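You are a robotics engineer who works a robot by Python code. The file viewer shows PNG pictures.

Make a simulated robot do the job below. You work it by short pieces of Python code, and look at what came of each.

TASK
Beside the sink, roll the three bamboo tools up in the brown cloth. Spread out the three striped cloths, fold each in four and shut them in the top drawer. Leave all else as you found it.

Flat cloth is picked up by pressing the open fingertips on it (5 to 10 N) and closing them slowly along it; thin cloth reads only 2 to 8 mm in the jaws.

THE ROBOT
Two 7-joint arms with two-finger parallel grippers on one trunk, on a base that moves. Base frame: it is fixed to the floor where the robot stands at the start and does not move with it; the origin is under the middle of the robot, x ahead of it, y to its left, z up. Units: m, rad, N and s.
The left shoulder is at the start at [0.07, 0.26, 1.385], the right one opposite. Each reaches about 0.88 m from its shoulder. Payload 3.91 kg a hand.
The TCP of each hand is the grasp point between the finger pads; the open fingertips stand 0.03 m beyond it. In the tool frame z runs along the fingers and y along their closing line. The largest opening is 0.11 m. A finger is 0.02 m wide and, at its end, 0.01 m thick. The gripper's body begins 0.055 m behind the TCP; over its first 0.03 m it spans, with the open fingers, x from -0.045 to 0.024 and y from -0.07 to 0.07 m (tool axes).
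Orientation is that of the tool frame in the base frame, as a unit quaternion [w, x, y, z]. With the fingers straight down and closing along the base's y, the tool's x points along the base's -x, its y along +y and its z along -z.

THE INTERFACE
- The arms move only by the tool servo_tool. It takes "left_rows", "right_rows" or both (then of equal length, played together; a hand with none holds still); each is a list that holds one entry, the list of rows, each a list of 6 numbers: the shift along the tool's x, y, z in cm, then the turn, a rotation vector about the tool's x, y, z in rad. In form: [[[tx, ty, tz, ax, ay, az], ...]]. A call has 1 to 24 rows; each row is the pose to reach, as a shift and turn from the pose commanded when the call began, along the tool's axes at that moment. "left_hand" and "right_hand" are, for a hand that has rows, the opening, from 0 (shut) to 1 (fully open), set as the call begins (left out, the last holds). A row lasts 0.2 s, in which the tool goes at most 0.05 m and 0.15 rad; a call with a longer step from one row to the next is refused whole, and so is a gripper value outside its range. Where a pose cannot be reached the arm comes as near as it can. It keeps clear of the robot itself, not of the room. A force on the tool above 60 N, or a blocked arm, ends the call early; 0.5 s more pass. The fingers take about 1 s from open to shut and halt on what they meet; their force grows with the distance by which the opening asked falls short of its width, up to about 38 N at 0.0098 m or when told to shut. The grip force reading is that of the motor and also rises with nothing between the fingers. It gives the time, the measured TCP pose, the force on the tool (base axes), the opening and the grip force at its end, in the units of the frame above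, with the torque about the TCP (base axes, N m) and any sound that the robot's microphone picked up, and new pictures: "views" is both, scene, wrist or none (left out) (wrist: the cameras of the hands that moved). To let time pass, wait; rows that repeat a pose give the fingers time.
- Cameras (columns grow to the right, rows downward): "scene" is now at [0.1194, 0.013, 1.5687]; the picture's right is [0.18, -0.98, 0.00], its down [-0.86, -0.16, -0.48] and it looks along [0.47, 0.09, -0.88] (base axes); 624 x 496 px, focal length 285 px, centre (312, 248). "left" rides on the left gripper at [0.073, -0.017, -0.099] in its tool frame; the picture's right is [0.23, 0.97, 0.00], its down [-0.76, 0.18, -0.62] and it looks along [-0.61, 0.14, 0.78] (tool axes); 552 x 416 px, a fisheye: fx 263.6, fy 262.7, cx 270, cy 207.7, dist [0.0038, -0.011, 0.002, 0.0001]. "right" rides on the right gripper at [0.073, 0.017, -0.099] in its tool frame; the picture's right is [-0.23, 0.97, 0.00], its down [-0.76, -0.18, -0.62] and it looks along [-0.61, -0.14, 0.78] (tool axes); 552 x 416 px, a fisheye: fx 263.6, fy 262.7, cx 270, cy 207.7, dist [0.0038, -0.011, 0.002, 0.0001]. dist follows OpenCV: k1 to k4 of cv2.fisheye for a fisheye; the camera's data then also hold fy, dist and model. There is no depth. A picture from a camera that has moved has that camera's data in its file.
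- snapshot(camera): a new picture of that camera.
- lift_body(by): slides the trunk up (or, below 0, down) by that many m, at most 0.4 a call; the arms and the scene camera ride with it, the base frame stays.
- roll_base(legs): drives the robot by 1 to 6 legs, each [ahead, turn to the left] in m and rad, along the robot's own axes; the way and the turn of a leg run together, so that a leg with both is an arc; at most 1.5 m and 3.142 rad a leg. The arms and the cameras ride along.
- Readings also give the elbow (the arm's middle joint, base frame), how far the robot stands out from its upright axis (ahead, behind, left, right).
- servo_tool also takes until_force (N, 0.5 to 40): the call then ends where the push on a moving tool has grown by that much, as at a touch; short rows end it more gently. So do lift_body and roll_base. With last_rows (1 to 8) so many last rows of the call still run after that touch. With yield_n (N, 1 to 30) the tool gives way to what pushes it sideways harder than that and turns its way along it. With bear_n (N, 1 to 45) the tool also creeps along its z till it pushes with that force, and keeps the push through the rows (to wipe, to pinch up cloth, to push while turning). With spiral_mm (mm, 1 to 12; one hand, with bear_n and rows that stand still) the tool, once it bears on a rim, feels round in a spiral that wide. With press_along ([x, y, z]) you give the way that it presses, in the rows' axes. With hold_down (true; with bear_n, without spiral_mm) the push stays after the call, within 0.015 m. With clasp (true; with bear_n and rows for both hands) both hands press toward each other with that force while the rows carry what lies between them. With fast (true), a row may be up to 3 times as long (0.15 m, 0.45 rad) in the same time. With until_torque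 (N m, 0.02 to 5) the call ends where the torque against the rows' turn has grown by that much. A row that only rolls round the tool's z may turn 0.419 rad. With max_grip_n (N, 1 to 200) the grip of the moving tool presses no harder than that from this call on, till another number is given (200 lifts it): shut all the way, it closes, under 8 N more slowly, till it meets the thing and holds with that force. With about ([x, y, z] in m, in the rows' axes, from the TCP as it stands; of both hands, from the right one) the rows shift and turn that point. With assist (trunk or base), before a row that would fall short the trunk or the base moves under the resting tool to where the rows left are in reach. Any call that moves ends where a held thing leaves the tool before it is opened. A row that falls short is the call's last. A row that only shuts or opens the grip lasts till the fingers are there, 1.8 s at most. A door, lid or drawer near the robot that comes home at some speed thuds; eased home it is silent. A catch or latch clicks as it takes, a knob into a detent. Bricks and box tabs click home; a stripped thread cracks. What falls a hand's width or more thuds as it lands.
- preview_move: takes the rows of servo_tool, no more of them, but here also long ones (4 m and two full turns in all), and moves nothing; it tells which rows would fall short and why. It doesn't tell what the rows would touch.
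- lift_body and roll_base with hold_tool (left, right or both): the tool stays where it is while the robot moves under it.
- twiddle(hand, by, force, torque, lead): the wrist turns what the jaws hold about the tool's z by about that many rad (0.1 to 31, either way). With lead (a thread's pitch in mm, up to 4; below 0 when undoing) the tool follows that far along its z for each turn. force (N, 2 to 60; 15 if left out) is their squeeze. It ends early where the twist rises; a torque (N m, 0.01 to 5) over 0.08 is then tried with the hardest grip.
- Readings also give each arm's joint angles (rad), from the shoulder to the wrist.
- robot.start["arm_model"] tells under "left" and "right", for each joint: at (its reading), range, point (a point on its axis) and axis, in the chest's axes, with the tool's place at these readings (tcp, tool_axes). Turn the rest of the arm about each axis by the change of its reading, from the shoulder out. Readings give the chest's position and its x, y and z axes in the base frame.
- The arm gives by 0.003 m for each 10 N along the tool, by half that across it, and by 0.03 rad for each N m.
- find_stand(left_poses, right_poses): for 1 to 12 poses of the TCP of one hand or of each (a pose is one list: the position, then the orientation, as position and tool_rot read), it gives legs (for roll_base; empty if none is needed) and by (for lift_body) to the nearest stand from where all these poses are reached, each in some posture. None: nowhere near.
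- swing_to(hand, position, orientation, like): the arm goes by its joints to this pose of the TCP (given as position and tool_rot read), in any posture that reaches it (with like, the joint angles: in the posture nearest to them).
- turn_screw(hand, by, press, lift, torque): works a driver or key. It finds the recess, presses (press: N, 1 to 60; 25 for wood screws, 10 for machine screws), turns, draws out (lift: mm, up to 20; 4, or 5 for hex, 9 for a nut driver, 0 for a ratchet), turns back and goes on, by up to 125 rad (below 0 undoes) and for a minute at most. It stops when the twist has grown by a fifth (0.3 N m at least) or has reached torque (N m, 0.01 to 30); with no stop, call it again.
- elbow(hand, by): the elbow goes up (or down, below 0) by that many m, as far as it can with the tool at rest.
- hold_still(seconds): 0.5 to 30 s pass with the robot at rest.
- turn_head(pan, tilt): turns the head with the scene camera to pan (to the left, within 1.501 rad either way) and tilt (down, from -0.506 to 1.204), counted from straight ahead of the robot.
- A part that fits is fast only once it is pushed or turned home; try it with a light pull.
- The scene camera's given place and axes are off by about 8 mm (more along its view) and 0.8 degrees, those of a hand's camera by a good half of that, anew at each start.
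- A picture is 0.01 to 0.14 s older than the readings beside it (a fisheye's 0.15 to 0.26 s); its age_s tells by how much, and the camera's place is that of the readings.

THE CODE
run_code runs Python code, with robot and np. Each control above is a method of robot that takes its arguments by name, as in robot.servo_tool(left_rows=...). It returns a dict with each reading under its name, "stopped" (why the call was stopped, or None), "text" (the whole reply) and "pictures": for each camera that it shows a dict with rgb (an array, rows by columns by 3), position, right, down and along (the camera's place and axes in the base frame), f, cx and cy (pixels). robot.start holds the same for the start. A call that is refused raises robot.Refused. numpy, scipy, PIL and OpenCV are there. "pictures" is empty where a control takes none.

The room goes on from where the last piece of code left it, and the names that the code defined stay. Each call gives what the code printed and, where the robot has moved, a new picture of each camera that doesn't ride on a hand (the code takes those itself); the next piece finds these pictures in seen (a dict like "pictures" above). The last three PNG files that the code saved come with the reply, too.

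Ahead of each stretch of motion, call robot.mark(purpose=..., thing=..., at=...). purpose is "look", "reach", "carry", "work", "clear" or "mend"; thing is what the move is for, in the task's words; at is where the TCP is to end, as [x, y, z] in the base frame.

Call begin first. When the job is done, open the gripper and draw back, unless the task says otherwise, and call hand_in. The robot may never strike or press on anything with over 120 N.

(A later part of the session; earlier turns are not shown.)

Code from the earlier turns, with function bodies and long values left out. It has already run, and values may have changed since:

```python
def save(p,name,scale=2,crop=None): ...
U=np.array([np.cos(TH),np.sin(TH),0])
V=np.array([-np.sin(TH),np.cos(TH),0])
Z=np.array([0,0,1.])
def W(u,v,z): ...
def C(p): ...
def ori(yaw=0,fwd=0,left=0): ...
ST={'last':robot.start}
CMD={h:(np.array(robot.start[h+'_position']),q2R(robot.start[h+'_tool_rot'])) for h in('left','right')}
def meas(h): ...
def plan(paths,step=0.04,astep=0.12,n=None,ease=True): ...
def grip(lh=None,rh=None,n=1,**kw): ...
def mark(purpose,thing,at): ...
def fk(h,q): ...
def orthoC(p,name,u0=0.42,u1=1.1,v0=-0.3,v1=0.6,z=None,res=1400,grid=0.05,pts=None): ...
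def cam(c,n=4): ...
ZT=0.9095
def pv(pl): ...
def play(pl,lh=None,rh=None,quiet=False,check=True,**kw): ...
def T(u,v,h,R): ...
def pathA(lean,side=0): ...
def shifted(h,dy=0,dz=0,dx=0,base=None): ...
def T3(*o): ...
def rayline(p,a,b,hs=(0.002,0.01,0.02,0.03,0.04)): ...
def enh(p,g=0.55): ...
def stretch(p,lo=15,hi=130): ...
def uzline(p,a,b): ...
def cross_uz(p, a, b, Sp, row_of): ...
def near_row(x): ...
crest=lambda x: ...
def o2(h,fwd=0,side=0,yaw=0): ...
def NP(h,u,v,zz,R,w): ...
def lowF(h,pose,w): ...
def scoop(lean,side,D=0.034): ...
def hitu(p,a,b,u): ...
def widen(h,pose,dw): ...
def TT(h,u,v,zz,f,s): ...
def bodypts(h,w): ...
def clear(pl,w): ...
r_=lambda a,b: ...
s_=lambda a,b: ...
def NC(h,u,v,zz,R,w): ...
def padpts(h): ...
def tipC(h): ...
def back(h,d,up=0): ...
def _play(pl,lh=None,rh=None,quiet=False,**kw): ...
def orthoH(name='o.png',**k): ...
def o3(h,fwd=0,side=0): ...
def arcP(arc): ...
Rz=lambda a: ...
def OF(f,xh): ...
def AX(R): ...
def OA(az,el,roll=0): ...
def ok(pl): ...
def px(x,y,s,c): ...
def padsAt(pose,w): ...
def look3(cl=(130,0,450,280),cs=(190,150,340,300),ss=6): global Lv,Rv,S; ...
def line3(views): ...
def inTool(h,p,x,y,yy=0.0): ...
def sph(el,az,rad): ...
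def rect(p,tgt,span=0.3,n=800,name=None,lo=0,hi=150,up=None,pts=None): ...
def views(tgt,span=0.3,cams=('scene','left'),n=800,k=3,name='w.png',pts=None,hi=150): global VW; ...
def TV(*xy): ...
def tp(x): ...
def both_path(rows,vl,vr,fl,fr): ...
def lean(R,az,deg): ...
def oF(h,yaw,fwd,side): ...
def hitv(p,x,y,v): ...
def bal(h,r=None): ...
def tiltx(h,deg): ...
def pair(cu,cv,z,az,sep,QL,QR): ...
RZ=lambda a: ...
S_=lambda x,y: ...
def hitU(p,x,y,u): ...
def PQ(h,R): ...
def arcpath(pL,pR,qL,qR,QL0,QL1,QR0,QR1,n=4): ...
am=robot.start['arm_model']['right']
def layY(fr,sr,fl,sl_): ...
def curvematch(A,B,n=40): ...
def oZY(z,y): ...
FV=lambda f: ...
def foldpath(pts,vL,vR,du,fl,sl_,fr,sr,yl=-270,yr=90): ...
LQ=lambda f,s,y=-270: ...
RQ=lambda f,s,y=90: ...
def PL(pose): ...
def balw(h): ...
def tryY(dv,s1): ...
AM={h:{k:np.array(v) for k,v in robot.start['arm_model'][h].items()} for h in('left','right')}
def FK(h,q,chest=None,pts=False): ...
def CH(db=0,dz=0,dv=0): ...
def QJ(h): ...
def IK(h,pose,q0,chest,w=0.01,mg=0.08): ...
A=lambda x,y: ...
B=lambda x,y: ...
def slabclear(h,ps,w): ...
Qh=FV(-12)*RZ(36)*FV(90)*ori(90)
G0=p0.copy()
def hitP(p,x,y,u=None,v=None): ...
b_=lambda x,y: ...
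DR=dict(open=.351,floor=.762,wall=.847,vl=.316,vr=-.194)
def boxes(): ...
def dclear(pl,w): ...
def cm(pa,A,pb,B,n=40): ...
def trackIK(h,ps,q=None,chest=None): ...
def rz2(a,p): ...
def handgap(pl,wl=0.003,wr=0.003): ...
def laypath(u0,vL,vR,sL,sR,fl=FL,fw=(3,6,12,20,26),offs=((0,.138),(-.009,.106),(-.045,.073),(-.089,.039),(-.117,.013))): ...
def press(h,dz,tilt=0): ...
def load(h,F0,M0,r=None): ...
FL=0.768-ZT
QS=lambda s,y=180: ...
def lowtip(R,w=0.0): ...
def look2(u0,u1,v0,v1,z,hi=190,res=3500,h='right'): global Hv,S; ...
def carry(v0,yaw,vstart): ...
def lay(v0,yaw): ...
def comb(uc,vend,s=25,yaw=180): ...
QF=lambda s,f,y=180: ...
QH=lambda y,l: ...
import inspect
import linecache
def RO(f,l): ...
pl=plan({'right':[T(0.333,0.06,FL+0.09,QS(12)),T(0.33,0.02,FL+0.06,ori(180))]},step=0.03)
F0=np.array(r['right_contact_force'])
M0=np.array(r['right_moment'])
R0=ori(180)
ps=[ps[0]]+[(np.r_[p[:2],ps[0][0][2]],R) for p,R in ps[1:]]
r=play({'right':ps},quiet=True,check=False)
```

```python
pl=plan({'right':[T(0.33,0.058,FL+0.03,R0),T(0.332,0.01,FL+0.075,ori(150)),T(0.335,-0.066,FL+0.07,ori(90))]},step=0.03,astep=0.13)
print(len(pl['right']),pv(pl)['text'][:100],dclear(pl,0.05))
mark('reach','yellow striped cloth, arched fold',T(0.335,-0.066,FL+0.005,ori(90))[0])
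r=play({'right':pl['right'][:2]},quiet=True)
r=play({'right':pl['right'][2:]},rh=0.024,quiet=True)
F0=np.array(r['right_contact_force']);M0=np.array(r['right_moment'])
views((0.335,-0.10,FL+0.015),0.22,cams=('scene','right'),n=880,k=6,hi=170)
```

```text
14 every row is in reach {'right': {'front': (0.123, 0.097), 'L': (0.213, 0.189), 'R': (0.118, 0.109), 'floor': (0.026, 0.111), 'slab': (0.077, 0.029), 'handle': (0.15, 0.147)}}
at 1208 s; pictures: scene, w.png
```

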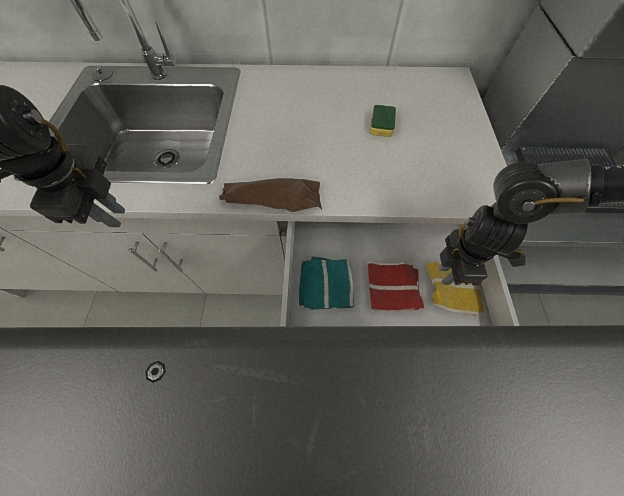

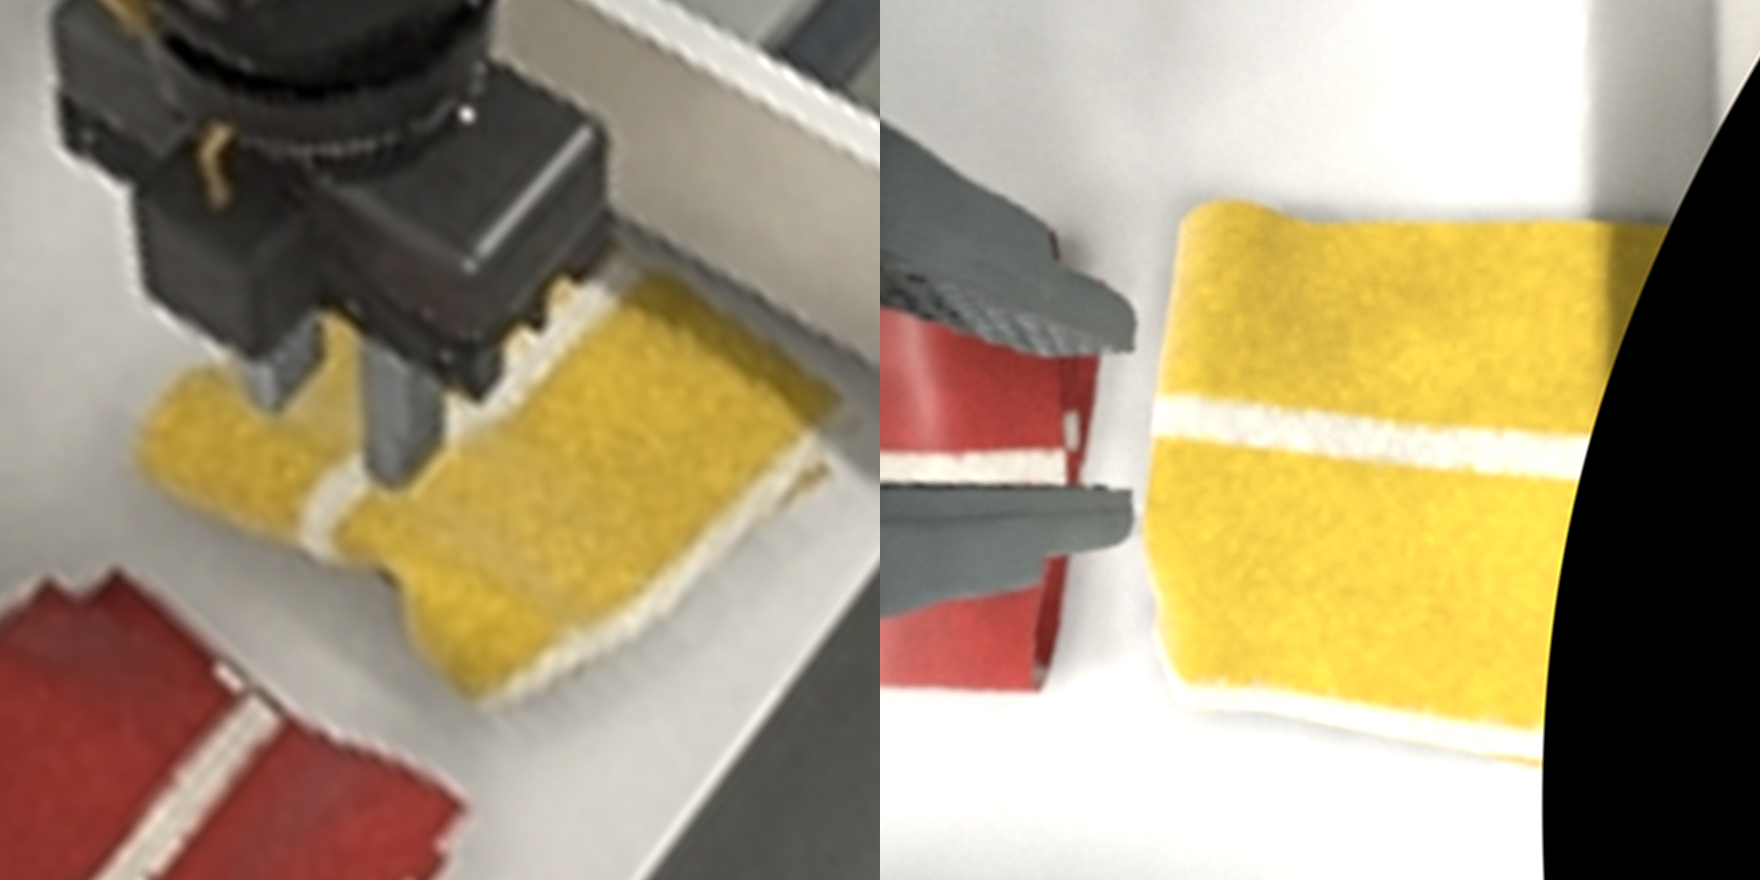

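```python
for nm,a,b in [('stripe top',(325,495),(1155,415)),('near end',(485,703),(1180,700)),('far end',(150,425),(1195,210)),('kink',(392,575),(1148,560)),('near end corner',(815,435),(1600,755))]:
    t=TV(a,b);print(nm,(t[0]-[0,0,FL]).round(3),t[1])
S=cam('scene',8);orthoC(stretch(S,0,170),'o2.png',0.22,0.44,-0.22,0.13,z=ZT+FL+0.005,res=4000,grid=0.02)
```

```text
stripe top [ 0.341 -0.063  0.031] [0.0007, 0.0007]
near end [ 0.276 -0.056  0.009] [0.0099, 0.0099]
far end [ 0.399 -0.063  0.007] [0.0002, 0.0002]
kink [ 0.311 -0.058  0.029] [0.0057, 0.0057]
near end corner [ 0.262 -0.164  0.008] [0.0021, 0.0021]
at 1208 s; pictures: o2.png
```

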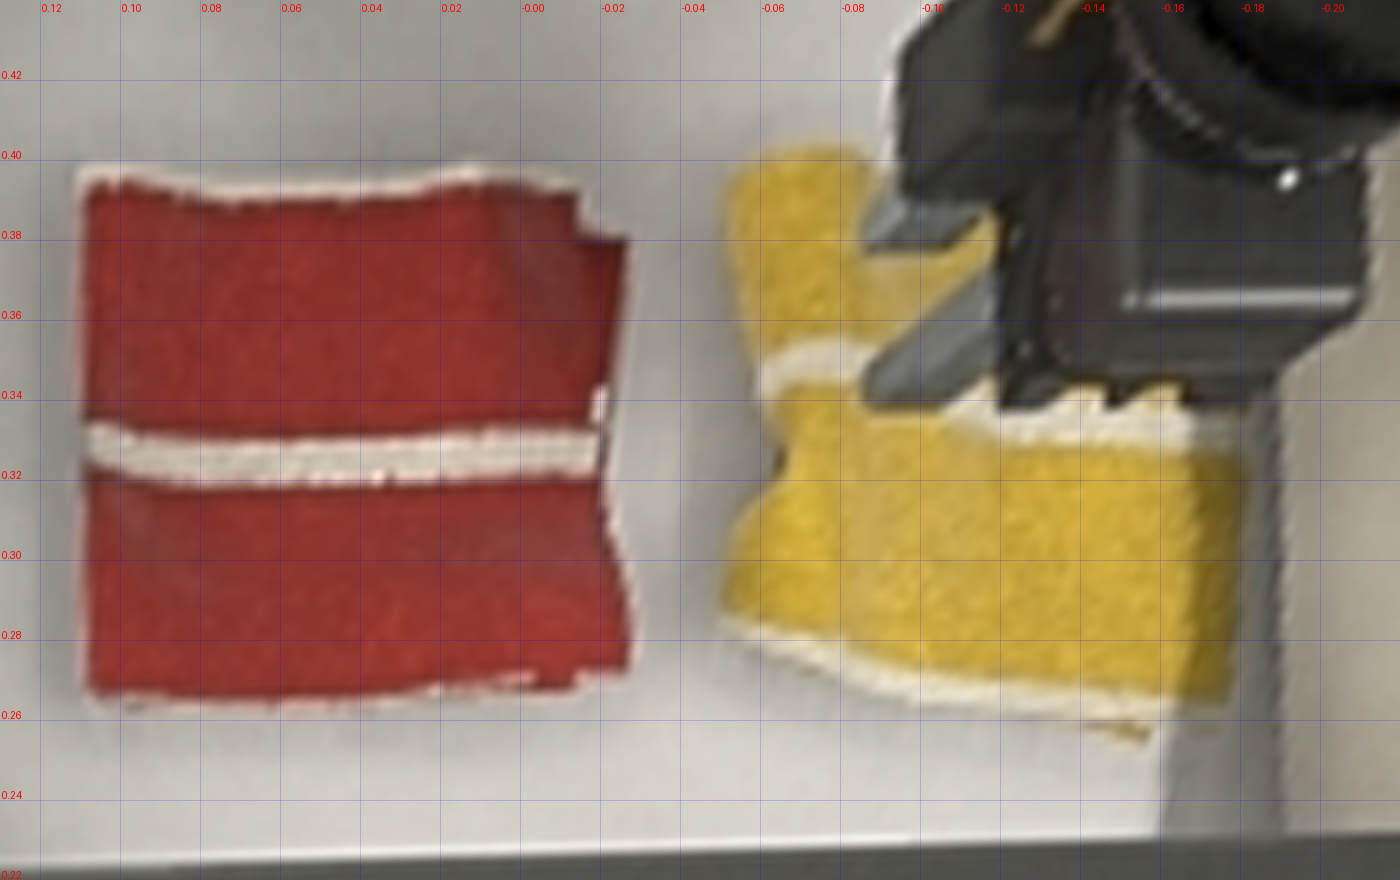

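```python
R9=ori(90)
mark('work','yellow striped cloth, smoothing its fold flat',T(0.329,-0.063,FL+0.004,R9)[0])
r=play(plan({'right':[T(0.329,-0.075,FL+0.038,R9)]},step=0.02),quiet=True)
ps=[T(0.329,v,FL+hh,R9) for v,hh in [(-0.074,0.031),(-0.072,0.024),(-0.069,0.017),(-0.066,0.011),(-0.064,0.007),(-0.063,0.005),(-0.063,0.0042),(-0.063,0.0042)]]
r=play({'right':ps[:3]},quiet=True,check=False)
r=play({'right':ps[3:]},rh=0.044,quiet=True,check=False);print(load('right',F0,M0))
views((0.335,-0.10,FL+0.01),0.22,cams=('scene','right'),n=880,k=6,hi=170)
```

```text
{'Fz': 2.4, 'bal': 1.25, 'F': array([0. , 0.1, 2.4]), 'w': 0.0441}
at 1211 s; pictures: scene, w.png
```

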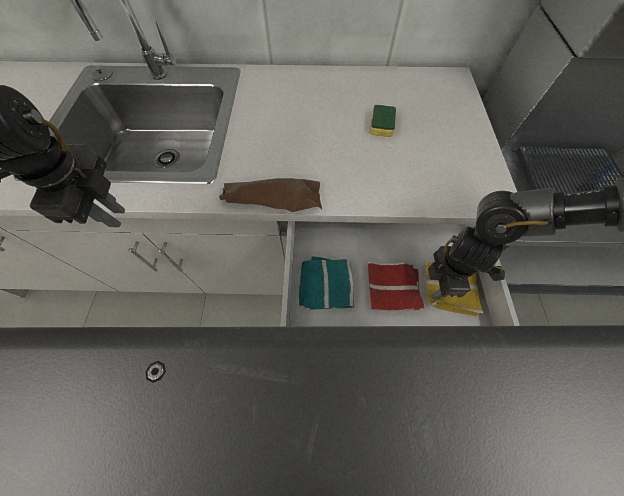

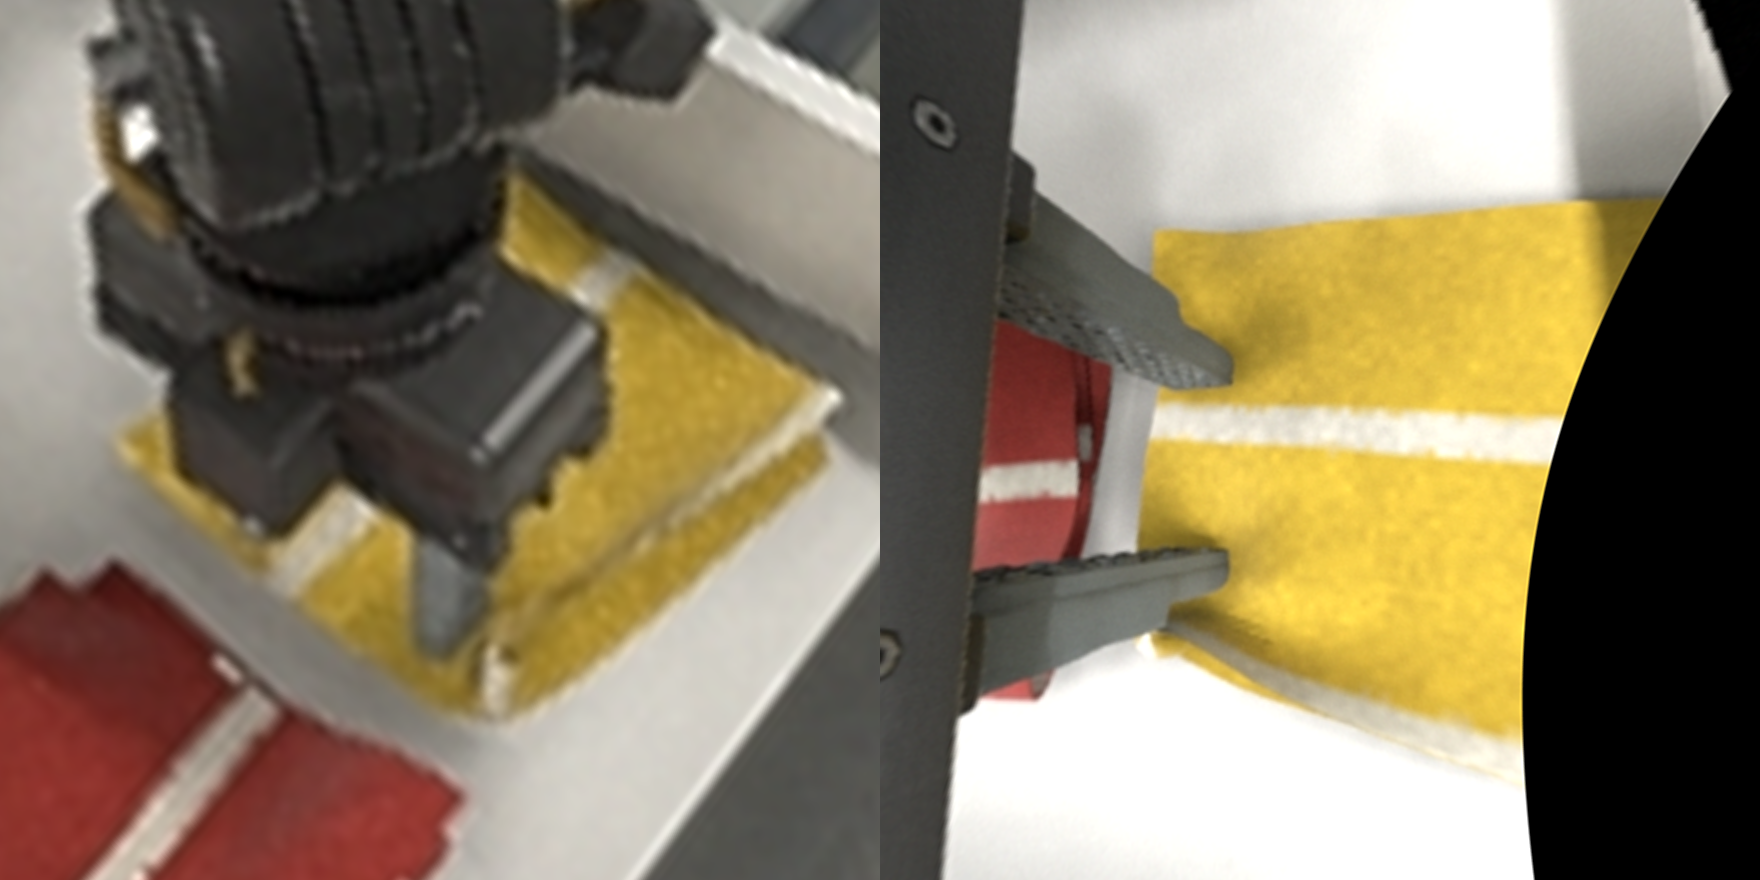

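```python
mark('clear','yellow striped cloth',T(0.325,-0.06,FL+0.09,R9)[0])
r=play(plan({'right':[T(0.329,-0.063,FL+0.03,R9),T(0.325,-0.055,FL+0.085,R9)]},step=0.02),quiet=True)
views((0.335,-0.10,FL+0.01),0.22,cams=('scene','right'),n=880,k=6,hi=170)
```

```text
at 1212 s; pictures: scene, w.png
```

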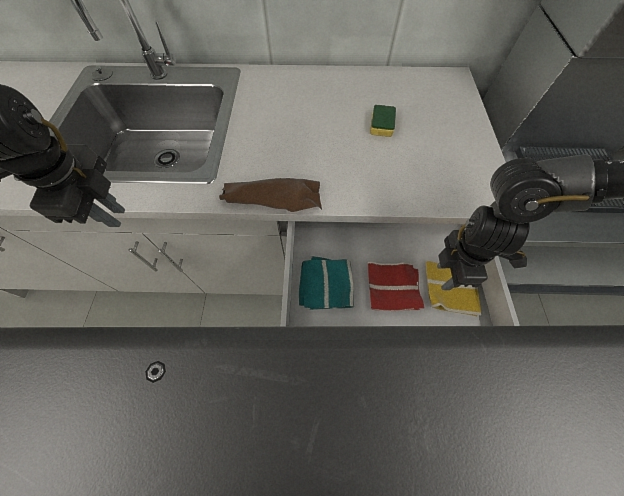

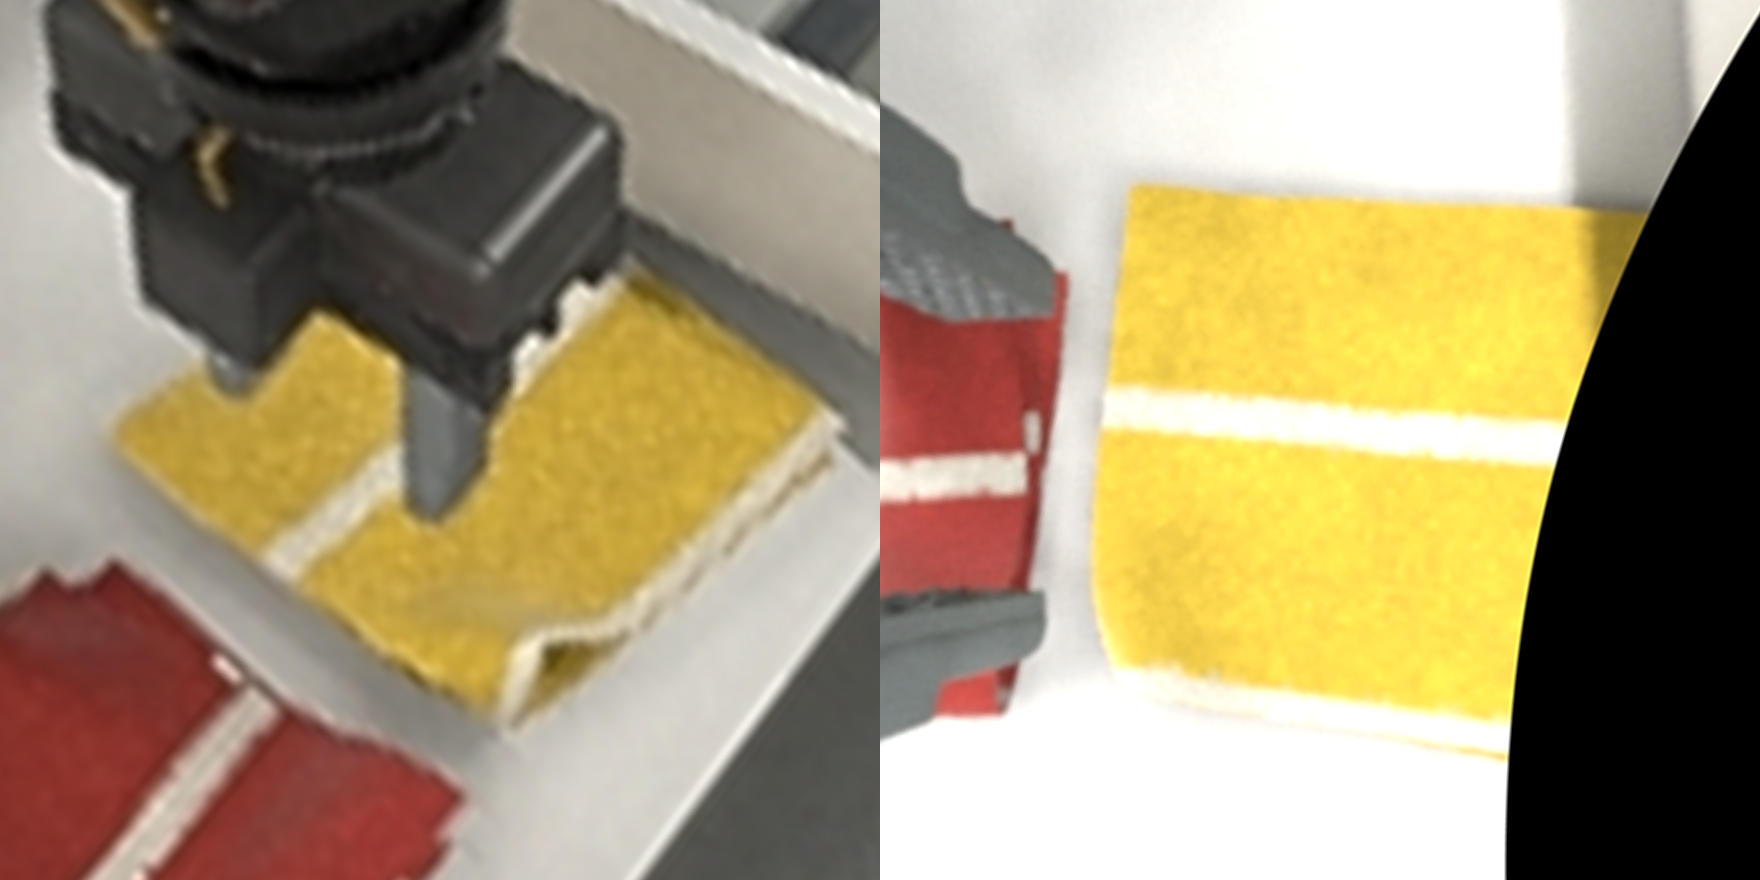

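```python
ks=sorted([k for k in linecache.cache if k.startswith('code') and k[4:].isdigit()],key=lambda k:int(k[4:]))
hits=[k for k in ks if 'G0' in ''.join(linecache.getlines(k)) and k!=ks[-1]]
print(hits)
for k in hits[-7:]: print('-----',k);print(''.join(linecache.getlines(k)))
print(C(G0),DR)
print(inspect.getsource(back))
r=ST['last'];print({k:r[k] for k in r if 'joint' in k or 'elbow' in k or 'chest' in k or 'stand' in k or 'out' in k})
```

```text
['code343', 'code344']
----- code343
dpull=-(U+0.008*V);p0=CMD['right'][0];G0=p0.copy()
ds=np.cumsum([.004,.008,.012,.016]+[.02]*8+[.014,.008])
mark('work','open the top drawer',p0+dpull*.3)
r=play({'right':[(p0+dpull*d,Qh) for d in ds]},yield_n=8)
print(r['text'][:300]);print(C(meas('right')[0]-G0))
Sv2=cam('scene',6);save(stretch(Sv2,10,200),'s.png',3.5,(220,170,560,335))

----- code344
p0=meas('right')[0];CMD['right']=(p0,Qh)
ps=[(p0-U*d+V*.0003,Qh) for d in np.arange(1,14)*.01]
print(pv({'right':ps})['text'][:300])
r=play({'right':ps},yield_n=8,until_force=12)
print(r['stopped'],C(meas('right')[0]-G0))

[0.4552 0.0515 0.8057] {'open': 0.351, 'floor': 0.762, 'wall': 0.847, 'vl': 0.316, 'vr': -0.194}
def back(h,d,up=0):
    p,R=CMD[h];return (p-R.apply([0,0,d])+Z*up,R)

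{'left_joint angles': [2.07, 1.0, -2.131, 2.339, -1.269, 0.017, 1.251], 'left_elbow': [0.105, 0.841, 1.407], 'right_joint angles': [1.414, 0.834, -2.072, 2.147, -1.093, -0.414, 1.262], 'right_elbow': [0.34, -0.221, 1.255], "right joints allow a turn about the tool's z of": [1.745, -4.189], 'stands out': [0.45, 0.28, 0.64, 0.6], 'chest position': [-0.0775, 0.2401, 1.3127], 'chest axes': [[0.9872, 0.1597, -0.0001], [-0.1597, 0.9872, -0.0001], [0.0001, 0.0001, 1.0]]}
at 1212 s; pictures: none, as the robot has not moved
```

```python
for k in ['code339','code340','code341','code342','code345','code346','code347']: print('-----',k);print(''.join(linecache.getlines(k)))
print(Qh.as_matrix().T@np.c_[U,V,Z])
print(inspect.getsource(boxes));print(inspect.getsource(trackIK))
```

```text
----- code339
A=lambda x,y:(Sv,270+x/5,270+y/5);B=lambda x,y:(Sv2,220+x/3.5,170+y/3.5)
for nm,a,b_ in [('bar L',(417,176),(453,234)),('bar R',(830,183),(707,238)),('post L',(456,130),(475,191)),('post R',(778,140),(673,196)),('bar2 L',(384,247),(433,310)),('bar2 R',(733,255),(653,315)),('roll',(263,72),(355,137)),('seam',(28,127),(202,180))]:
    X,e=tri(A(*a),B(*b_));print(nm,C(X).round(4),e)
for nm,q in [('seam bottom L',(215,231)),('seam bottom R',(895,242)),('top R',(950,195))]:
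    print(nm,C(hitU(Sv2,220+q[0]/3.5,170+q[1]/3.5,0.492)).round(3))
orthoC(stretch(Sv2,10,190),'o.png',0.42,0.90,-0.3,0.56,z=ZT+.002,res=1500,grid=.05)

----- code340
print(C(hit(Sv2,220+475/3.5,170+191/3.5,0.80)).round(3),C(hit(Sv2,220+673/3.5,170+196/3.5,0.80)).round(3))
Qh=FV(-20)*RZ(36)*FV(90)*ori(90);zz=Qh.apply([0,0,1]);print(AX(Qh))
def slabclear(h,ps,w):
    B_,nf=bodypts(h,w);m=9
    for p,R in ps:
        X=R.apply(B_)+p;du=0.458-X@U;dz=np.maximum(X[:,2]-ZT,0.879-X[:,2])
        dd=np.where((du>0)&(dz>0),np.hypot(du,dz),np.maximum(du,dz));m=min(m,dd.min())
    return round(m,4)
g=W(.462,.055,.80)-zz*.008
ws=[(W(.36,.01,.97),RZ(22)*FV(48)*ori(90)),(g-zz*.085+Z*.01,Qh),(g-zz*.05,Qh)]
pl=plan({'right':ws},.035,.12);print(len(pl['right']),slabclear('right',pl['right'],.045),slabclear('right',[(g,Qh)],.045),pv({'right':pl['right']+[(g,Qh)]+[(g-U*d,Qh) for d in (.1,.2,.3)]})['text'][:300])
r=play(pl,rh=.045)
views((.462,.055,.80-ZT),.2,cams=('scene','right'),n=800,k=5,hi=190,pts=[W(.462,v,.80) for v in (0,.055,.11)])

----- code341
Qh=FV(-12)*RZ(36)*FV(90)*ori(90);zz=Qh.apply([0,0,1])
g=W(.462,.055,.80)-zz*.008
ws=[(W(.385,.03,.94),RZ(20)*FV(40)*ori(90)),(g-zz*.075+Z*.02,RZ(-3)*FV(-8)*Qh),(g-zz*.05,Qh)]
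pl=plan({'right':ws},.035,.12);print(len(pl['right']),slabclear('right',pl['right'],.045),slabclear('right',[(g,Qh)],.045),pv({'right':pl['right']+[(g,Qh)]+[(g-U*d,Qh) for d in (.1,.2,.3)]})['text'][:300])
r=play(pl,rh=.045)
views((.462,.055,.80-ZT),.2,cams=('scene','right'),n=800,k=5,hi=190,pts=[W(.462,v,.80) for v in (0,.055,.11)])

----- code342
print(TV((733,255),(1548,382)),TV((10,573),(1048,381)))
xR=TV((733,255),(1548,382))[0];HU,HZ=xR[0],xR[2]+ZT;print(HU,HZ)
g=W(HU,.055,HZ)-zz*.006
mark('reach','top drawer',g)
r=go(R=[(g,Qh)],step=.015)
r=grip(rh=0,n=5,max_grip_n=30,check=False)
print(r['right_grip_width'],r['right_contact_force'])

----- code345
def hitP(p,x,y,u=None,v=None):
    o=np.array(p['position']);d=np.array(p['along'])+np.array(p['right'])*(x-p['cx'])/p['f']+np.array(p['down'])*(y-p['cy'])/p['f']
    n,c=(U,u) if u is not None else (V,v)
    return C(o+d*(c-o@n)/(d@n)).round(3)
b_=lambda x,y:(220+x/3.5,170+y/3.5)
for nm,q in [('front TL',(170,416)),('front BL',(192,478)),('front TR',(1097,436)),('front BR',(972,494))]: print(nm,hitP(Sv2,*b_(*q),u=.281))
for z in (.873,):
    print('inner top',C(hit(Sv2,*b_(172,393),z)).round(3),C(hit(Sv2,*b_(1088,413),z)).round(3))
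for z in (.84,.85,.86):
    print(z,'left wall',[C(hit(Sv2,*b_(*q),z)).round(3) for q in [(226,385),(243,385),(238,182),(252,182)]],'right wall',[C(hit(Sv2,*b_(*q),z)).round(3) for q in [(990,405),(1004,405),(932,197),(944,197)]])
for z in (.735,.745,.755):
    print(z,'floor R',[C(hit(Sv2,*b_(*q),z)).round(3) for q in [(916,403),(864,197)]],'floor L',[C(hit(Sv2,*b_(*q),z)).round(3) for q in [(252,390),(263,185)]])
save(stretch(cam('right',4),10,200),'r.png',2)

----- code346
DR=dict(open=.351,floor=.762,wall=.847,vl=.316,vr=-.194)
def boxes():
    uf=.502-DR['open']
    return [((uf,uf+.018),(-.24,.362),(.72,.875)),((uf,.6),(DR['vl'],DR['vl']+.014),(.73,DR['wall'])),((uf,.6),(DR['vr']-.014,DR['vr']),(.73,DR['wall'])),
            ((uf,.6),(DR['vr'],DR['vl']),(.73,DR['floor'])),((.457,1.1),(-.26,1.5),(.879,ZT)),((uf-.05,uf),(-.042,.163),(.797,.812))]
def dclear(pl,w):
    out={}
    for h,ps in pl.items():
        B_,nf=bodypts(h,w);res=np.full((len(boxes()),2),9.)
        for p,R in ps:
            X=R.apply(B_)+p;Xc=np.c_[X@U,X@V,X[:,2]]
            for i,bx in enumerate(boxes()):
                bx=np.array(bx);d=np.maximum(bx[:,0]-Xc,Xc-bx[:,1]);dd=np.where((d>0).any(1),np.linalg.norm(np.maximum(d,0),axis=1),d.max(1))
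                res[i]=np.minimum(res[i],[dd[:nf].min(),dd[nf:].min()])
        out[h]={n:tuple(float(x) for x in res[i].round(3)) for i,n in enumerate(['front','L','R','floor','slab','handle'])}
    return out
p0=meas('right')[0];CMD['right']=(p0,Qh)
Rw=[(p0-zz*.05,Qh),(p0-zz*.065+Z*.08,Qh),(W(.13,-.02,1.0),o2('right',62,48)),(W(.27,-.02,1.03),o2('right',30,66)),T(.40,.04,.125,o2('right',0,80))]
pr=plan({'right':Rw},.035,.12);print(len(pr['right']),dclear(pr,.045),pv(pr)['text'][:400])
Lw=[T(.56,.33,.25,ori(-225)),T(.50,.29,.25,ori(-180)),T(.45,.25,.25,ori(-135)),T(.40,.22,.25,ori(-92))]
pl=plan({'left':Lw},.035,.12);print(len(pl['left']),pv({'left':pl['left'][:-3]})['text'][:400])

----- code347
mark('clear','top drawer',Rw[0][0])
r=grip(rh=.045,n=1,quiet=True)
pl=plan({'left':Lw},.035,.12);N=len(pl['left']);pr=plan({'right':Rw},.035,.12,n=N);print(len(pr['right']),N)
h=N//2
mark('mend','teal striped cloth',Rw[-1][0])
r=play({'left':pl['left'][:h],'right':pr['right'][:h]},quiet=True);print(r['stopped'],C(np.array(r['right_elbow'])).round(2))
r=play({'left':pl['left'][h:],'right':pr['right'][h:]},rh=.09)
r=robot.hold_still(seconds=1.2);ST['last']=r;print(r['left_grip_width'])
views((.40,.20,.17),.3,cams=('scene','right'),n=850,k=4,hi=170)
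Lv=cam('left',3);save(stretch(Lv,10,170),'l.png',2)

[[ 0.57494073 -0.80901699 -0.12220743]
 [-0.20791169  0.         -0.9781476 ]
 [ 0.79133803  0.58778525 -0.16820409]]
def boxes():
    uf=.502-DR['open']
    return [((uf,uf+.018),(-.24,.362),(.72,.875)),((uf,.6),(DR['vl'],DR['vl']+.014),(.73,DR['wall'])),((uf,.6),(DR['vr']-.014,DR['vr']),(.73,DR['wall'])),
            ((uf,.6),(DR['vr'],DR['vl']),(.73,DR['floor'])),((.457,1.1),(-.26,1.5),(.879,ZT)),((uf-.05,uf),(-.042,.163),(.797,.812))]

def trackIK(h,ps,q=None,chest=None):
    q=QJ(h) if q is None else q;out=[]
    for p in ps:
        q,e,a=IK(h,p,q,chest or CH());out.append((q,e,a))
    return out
at 1212 s; pictures: none, as the robot has not moved
```

```python
zz=Qh.apply([0,0,1]);dpush=U+0.008*V
g=G0-dpush*0.351
Rw=[(W(.30,-.04,.955),o2('right',8,10)),(W(.22,-.025,1.0),o2('right',35,30)),(W(.125,-.015,.98),o2('right',64,42)),(g-zz*.065+Z*.075,Qh),(g-zz*.052,Qh)]
pr=plan({'right':Rw},.035,.12);print(len(pr['right']),dclear(pr,.045),pv(pr)['text'][:600])
tk=trackIK('right',pr['right']+[(g+dpush*d,Qh) for d in np.arange(0,.36,.03)]);print(np.array([x[0] for x in tk])[::3].round(2),max(x[1] for x in tk))
```

```text
19 {'right': {'front': (0.053, 0.081), 'L': (0.28, 0.33), 'R': (0.136, 0.117), 'floor': (0.068, 0.108), 'slab': (0.098, 0.084), 'handle': (0.017, 0.068)}} right hand would fall short: row 4, 5, 6, 7, 8, 9, 10, 11, 12, 13, 14, 15, 16, 17, 18, 19 (row 4: joint 4 at its end (1 is at the shoulder); short by 0.009 m and 0.052 rad; another posture of the arm reaches the last pose; with assist the robot looks for a place from which the rows are in reach)
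[[ 1.44  0.88 -2.06  2.23 -1.09 -0.43  1.28]
 [ 1.8   1.06 -2.49  2.43 -0.59 -0.47  0.98]
 [ 1.17  1.55 -2.1   2.43 -0.09 -0.24  0.11]
 [-1.07  1.37 -0.38  2.43  0.44  0.03 -0.66]
 [-1.07  1.24 -0.69  2.42  0.63  0.26 -1.13]
 [-0.99  0.88 -0.79  2.04  0.61  0.59 -1.32]
 [-0.83  0.72 -0.79  1.74  0.54  0.68 -1.24]
 [-0.62  0.69 -0.79  1.79  0.43  0.46 -1.22]
 [-0.43  0.68 -0.75  1.78  0.33  0.33 -1.14]
 [-0.23  0.65 -0.73  1.69  0.23  0.25 -1.05]
 [-0.02  0.6  -0.72  1.54  0.12  0.23 -0.97]] 0.04320227210680919
at 1212 s; pictures: scene
```

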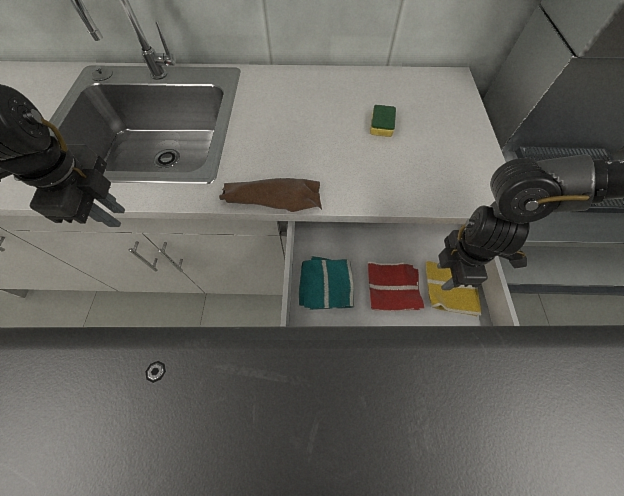

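```python
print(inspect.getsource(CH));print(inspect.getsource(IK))
ch=CH();print(ch)
am=robot.start['arm_model']['right'];print([ (j['range']) for j in (am['joints'] if 'joints' in am else am)] if True else None)
```

```text
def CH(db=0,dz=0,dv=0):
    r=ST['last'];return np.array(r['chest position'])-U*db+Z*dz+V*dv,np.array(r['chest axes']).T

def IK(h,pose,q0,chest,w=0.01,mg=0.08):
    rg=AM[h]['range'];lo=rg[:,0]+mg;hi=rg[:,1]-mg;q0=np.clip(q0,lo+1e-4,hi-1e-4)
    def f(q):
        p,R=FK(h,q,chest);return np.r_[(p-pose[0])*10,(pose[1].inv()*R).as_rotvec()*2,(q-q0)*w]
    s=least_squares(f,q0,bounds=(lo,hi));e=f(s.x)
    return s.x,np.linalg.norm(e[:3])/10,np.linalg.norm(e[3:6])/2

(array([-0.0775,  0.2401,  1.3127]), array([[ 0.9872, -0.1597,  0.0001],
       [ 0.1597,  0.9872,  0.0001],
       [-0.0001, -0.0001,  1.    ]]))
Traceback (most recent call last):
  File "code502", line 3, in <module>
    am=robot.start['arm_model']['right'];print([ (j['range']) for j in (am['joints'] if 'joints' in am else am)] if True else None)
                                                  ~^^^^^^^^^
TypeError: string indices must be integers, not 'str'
at 1212 s; pictures: none, as the robot has not moved
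```

```python
print(AM['right']['range'])
cur=CMD['right']
def test(dz,Rw):
    old=CMD['right'];CMD['right']=(cur[0]+Z*dz,cur[1])
    try: pr=plan({'right':Rw},.035,.12)
    finally: CMD['right']=old
    tk=trackIK('right',pr['right']+[(g+dpush*d,Qh) for d in np.arange(0,.36,.03)],chest=CH(dz=dz))
    Q=np.array([x[0] for x in tk]);n=len(pr['right'])
    print(dz,n,'err',round(max(x[1] for x in tk),4),'j4',Q[:,3].min().round(2),Q[:,3].max().round(2),'j2',Q[:,1].max().round(2),'maxstep',np.abs(np.diff(Q,axis=0)).max().round(2),dclear(pr,.045)['right']['front'])
    return pr,Q
RwB=[(W(.28,-.03,1.0),o2('right',25,22)),(W(.19,-.01,1.0),o2('right',52,38)),(W(.11,.005,.955),o2('right',70,40)),(g-zz*.06+Z*.065,Qh),(g-zz*.052,Qh)]
for dz in (0.06,0.08,0.10,0.12,0.15): pr_,Q=test(dz,RwB)
print(Q[::3].round(2))
```

```text
[[-1.15192  2.96706]
 [-0.40143  2.56563]
 [-2.56563  2.56563]
 [ 0.03491  2.51327]
 [-1.46608  1.46608]
 [-2.00713  2.00713]
 [-3.00197  3.00197]]
0.06 18 err 0.0122 j4 1.26 2.43 j2 1.39 maxstep 1.01 (0.047, 0.072)
0.08 18 err 0.0017 j4 1.08 2.43 j2 1.35 maxstep 0.55 (0.047, 0.072)
0.1 18 err 0.0 j4 0.89 2.39 j2 1.3 maxstep 0.33 (0.047, 0.072)
0.12 18 err 0.0 j4 0.7 2.33 j2 1.26 maxstep 0.31 (0.047, 0.072)
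0.15 18 err 0.0 j4 0.36 2.24 j2 1.2 maxstep 0.31 (0.047, 0.072)
[[ 1.38  0.87 -2.06  2.17 -1.03 -0.47  1.21]
 [ 1.08  1.11 -2.02  2.23 -0.38 -0.71  0.55]
 [ 0.66  1.2  -2.02  2.23  0.46 -0.51 -0.25]
 [ 0.33  1.14 -2.07  2.13  0.92 -0.07 -0.67]
 [-0.02  0.87 -2.03  1.7   1.32  0.29 -0.82]
 [-0.36  0.54 -1.56  1.01  1.39  0.6  -0.57]
 [-0.32  0.3  -1.22  0.66  1.16  0.86 -0.53]
 [-0.16  0.38 -1.35  0.79  1.07  0.68 -0.54]
 [-0.01  0.38 -1.35  0.77  0.95  0.62 -0.51]
 [ 0.14  0.31 -1.28  0.6   0.81  0.67 -0.47]]
at 1212 s; pictures: none, as the robot has not moved
```

```python
mark('reach','top drawer handle',g)
r=robot.lift_body(by=0.10);ST['last']=r
for h in ('left','right'): CMD[h]=meas(h)
print(r['stopped'],r['chest position'],tipC('right'),tipC('left'))
pr=plan({'right':RwB},.035,.12);print(len(pr['right']),dclear(pr,.045),pv(pr)['text'][:600])
print(pv({'right':pr['right'][::2]+[pr['right'][-1]]+[(g+dpush*d,Qh) for d in (0,.1,.2,.3,.355)]})['text'][:500])
```

```text
None [-0.0769, 0.2402, 1.4152] [ 0.3255 -0.0556  0.0421] [0.3495 0.6205 0.2406]
18 {'right': {'front': (0.047, 0.072), 'L': (0.28, 0.33), 'R': (0.169, 0.115), 'floor': (0.068, 0.108), 'slab': (0.111, 0.147), 'handle': (0.017, 0.068)}} every row is in reach
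every row is in reach
at 1214 s; pictures: scene
```

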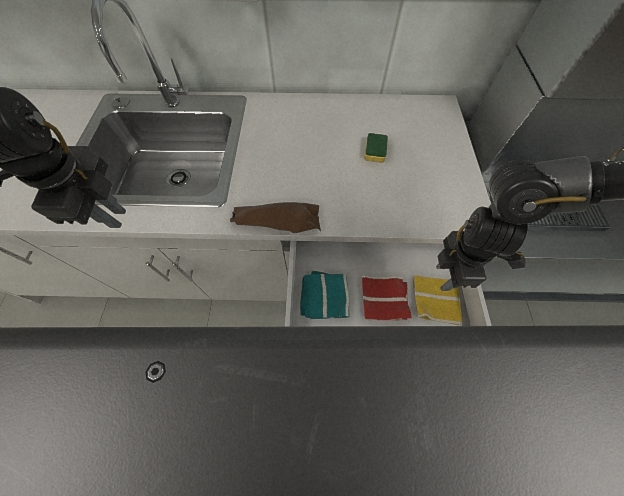

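```python
S=cam('scene',12);orthoC(stretch(S,0,170),'o2.png',0.23,0.45,-0.22,0.34,z=ZT+FL+0.005,res=3000,grid=0.02)
save(stretch(S,0,170),'s.png',10,(220,185,335,245))
Lv=cam('left',8);save(stretch(Lv,0,190),'l.png',3,(200,100,450,330))
```

```text
at 1214 s; pictures: o2.png, s.png, l.png
```

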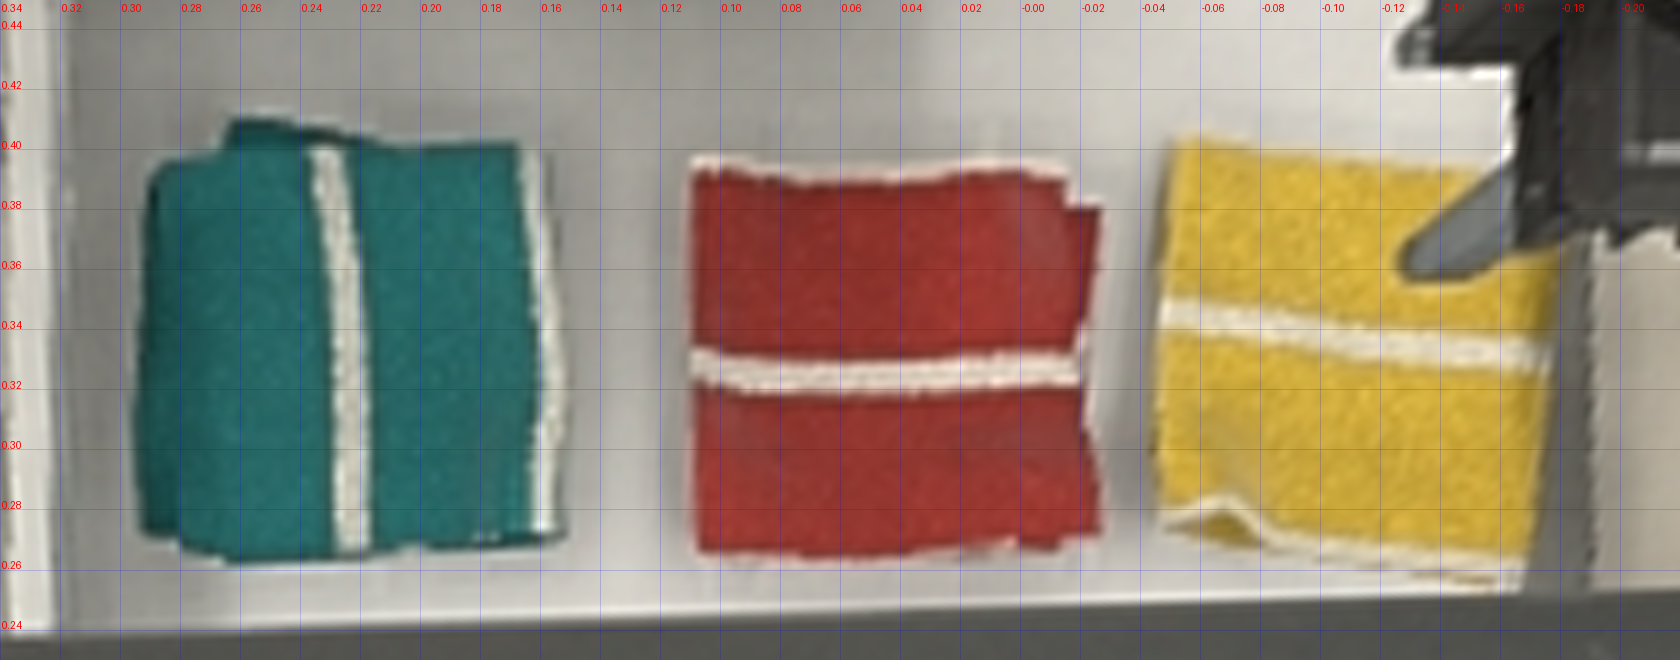

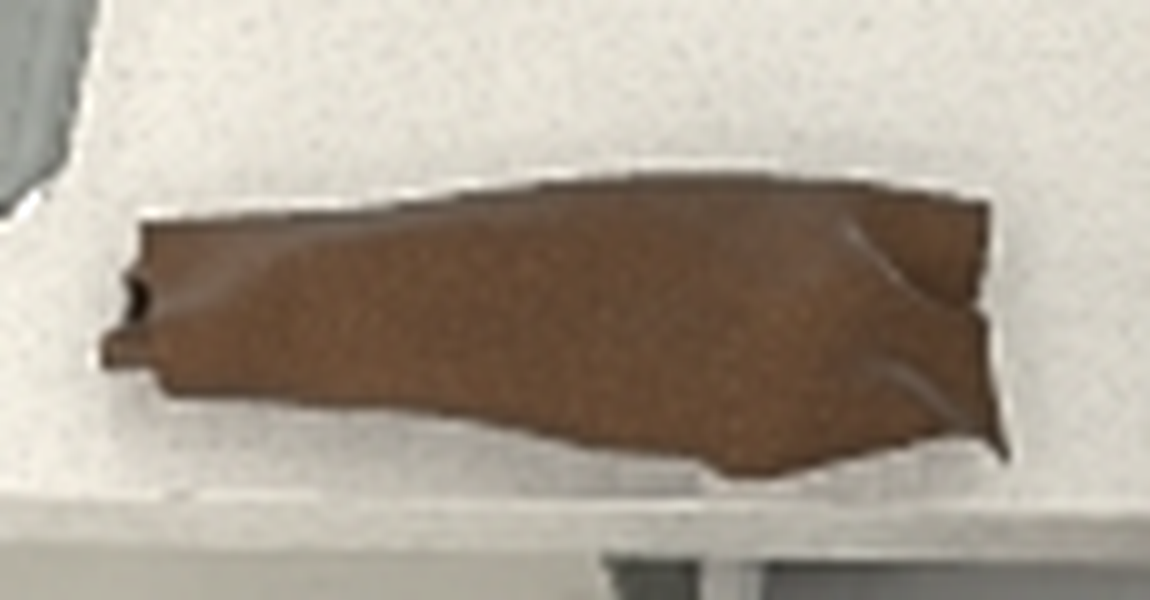

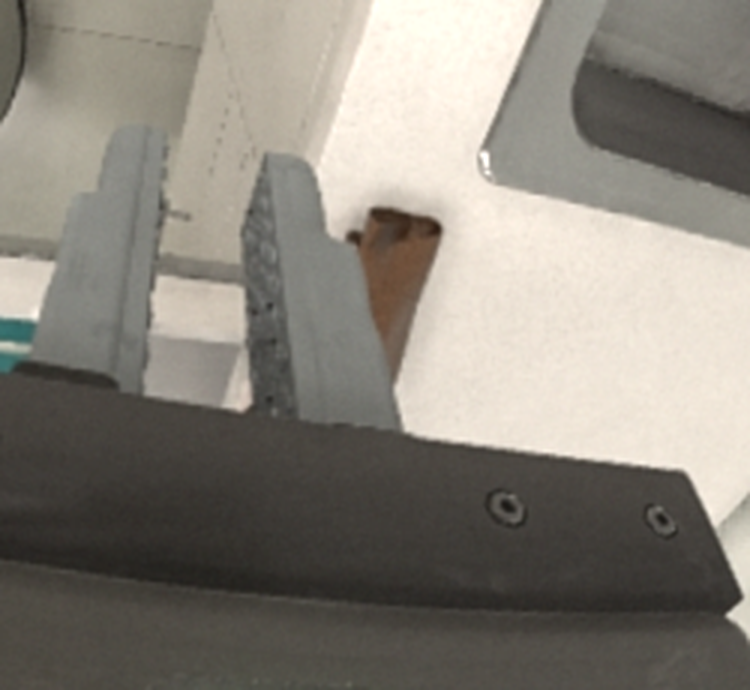

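```python
r=play(pr,rh=0.045,quiet=True);print(r['stopped'],r['right_grip_width'],C(meas('right')[0]),r['right_contact_force'],r['right_joint angles'])
Rv=cam('right',6)
hb=[W(0.109,v,0.8047) for v in (-0.04,0.0,0.05,0.10,0.16)]
rect(Rv,(0.109,0.05,0.8047-ZT),0.26,880,'r.png',pts=hb,hi=190)
```

```text
None 0.0441 [0.0631 0.02   0.8145] [1.3, 1.8, 0.0] [-0.424, 0.543, -1.358, 1.089, 1.197, 0.71, -0.686]
at 1218 s; pictures: scene, r.png
```

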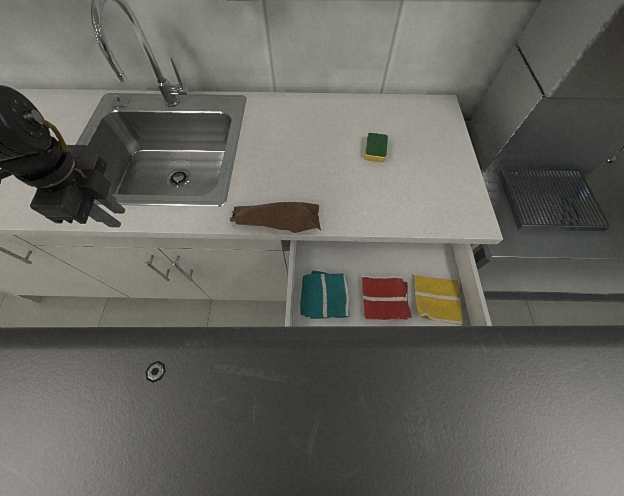

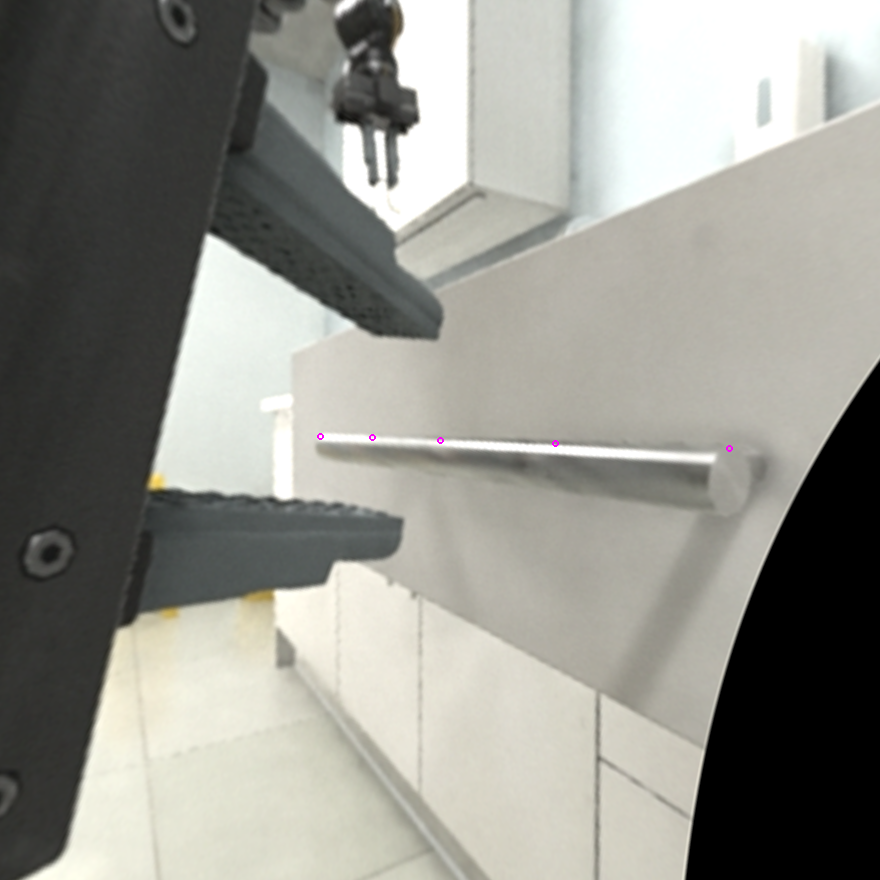

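```python
g2=g-Z*0.0045
r=play(plan({'right':[(g2,Qh)]},step=0.015),quiet=True);Fa=np.array(r['right_contact_force']);print(Fa)
r=grip(rh=0,n=5,max_grip_n=25,check=False,quiet=True)
print(r['right_grip_width'],r['right_grasp_force'],C(np.array(r['right_contact_force'])-Fa).round(1),C(meas('right')[0]))
```

```text
[1.2 1.5 0. ]
0.0118 22.5 [ 1.3 -2.4 21.5] [0.1056 0.0505 0.8059]
at 1222 s; pictures: scene
```

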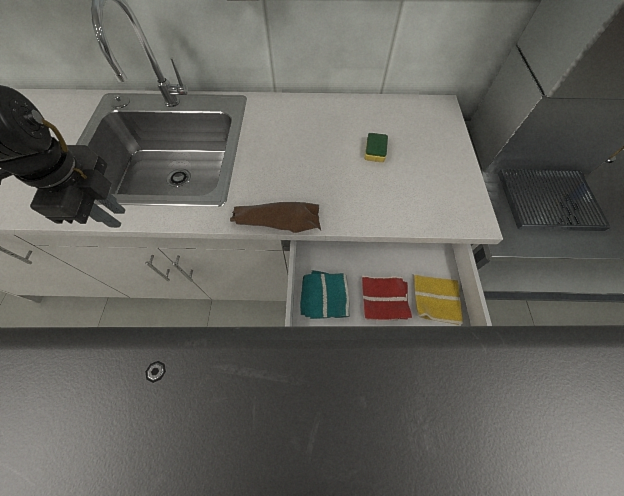

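```python
mark('work','shut the top drawer',G0)
p0=np.r_[meas('right')[0][:2],0.8059]
r=play({'right':[(p0,Qh)]},quiet=True,check=False);print(C(np.array(r['right_contact_force'])-Fa).round(1),C(meas('right')[0]))
D=(G0-p0)@U;print(D)
ds=np.cumsum([.004,.008,.012,.016]+[.02]*12+[.016,.012,.008]);ds=ds*(D-0.03)/ds[-1]
dirv=(G0-p0)/D
r=play({'right':[(p0+dirv*d,Qh) for d in ds]},yield_n=8,quiet=True)
print(r['text'][:300]);print(C(meas('right')[0]-G0),C(np.array(r['right_contact_force'])-Fa).round(1))
```

```text
[-0.5 -1.8  0.1] [0.1056 0.0505 0.806 ]
0.3495172676680476
time_s: 1226.9
left_position: [0.2606, 0.6601, 1.1811]
left_tool_rot: [0.029, 0.658, 0.752, 0.033]
left_contact_force: [1.2, 0.5, 0.5]
left_moment: [-0.05, 0.2, -0.02]
left_grip_width: 0.0179
left_grasp_force: 0.3
left_joint angles: [2.065, 1.002, -2.128, 2.337, -1.271, 0.016, 1.251]
left_elbow: [0.
[-0.0311 -0.0004  0.0003] [-3.1 -6.1  5. ]
at 1227 s; pictures: scene
```

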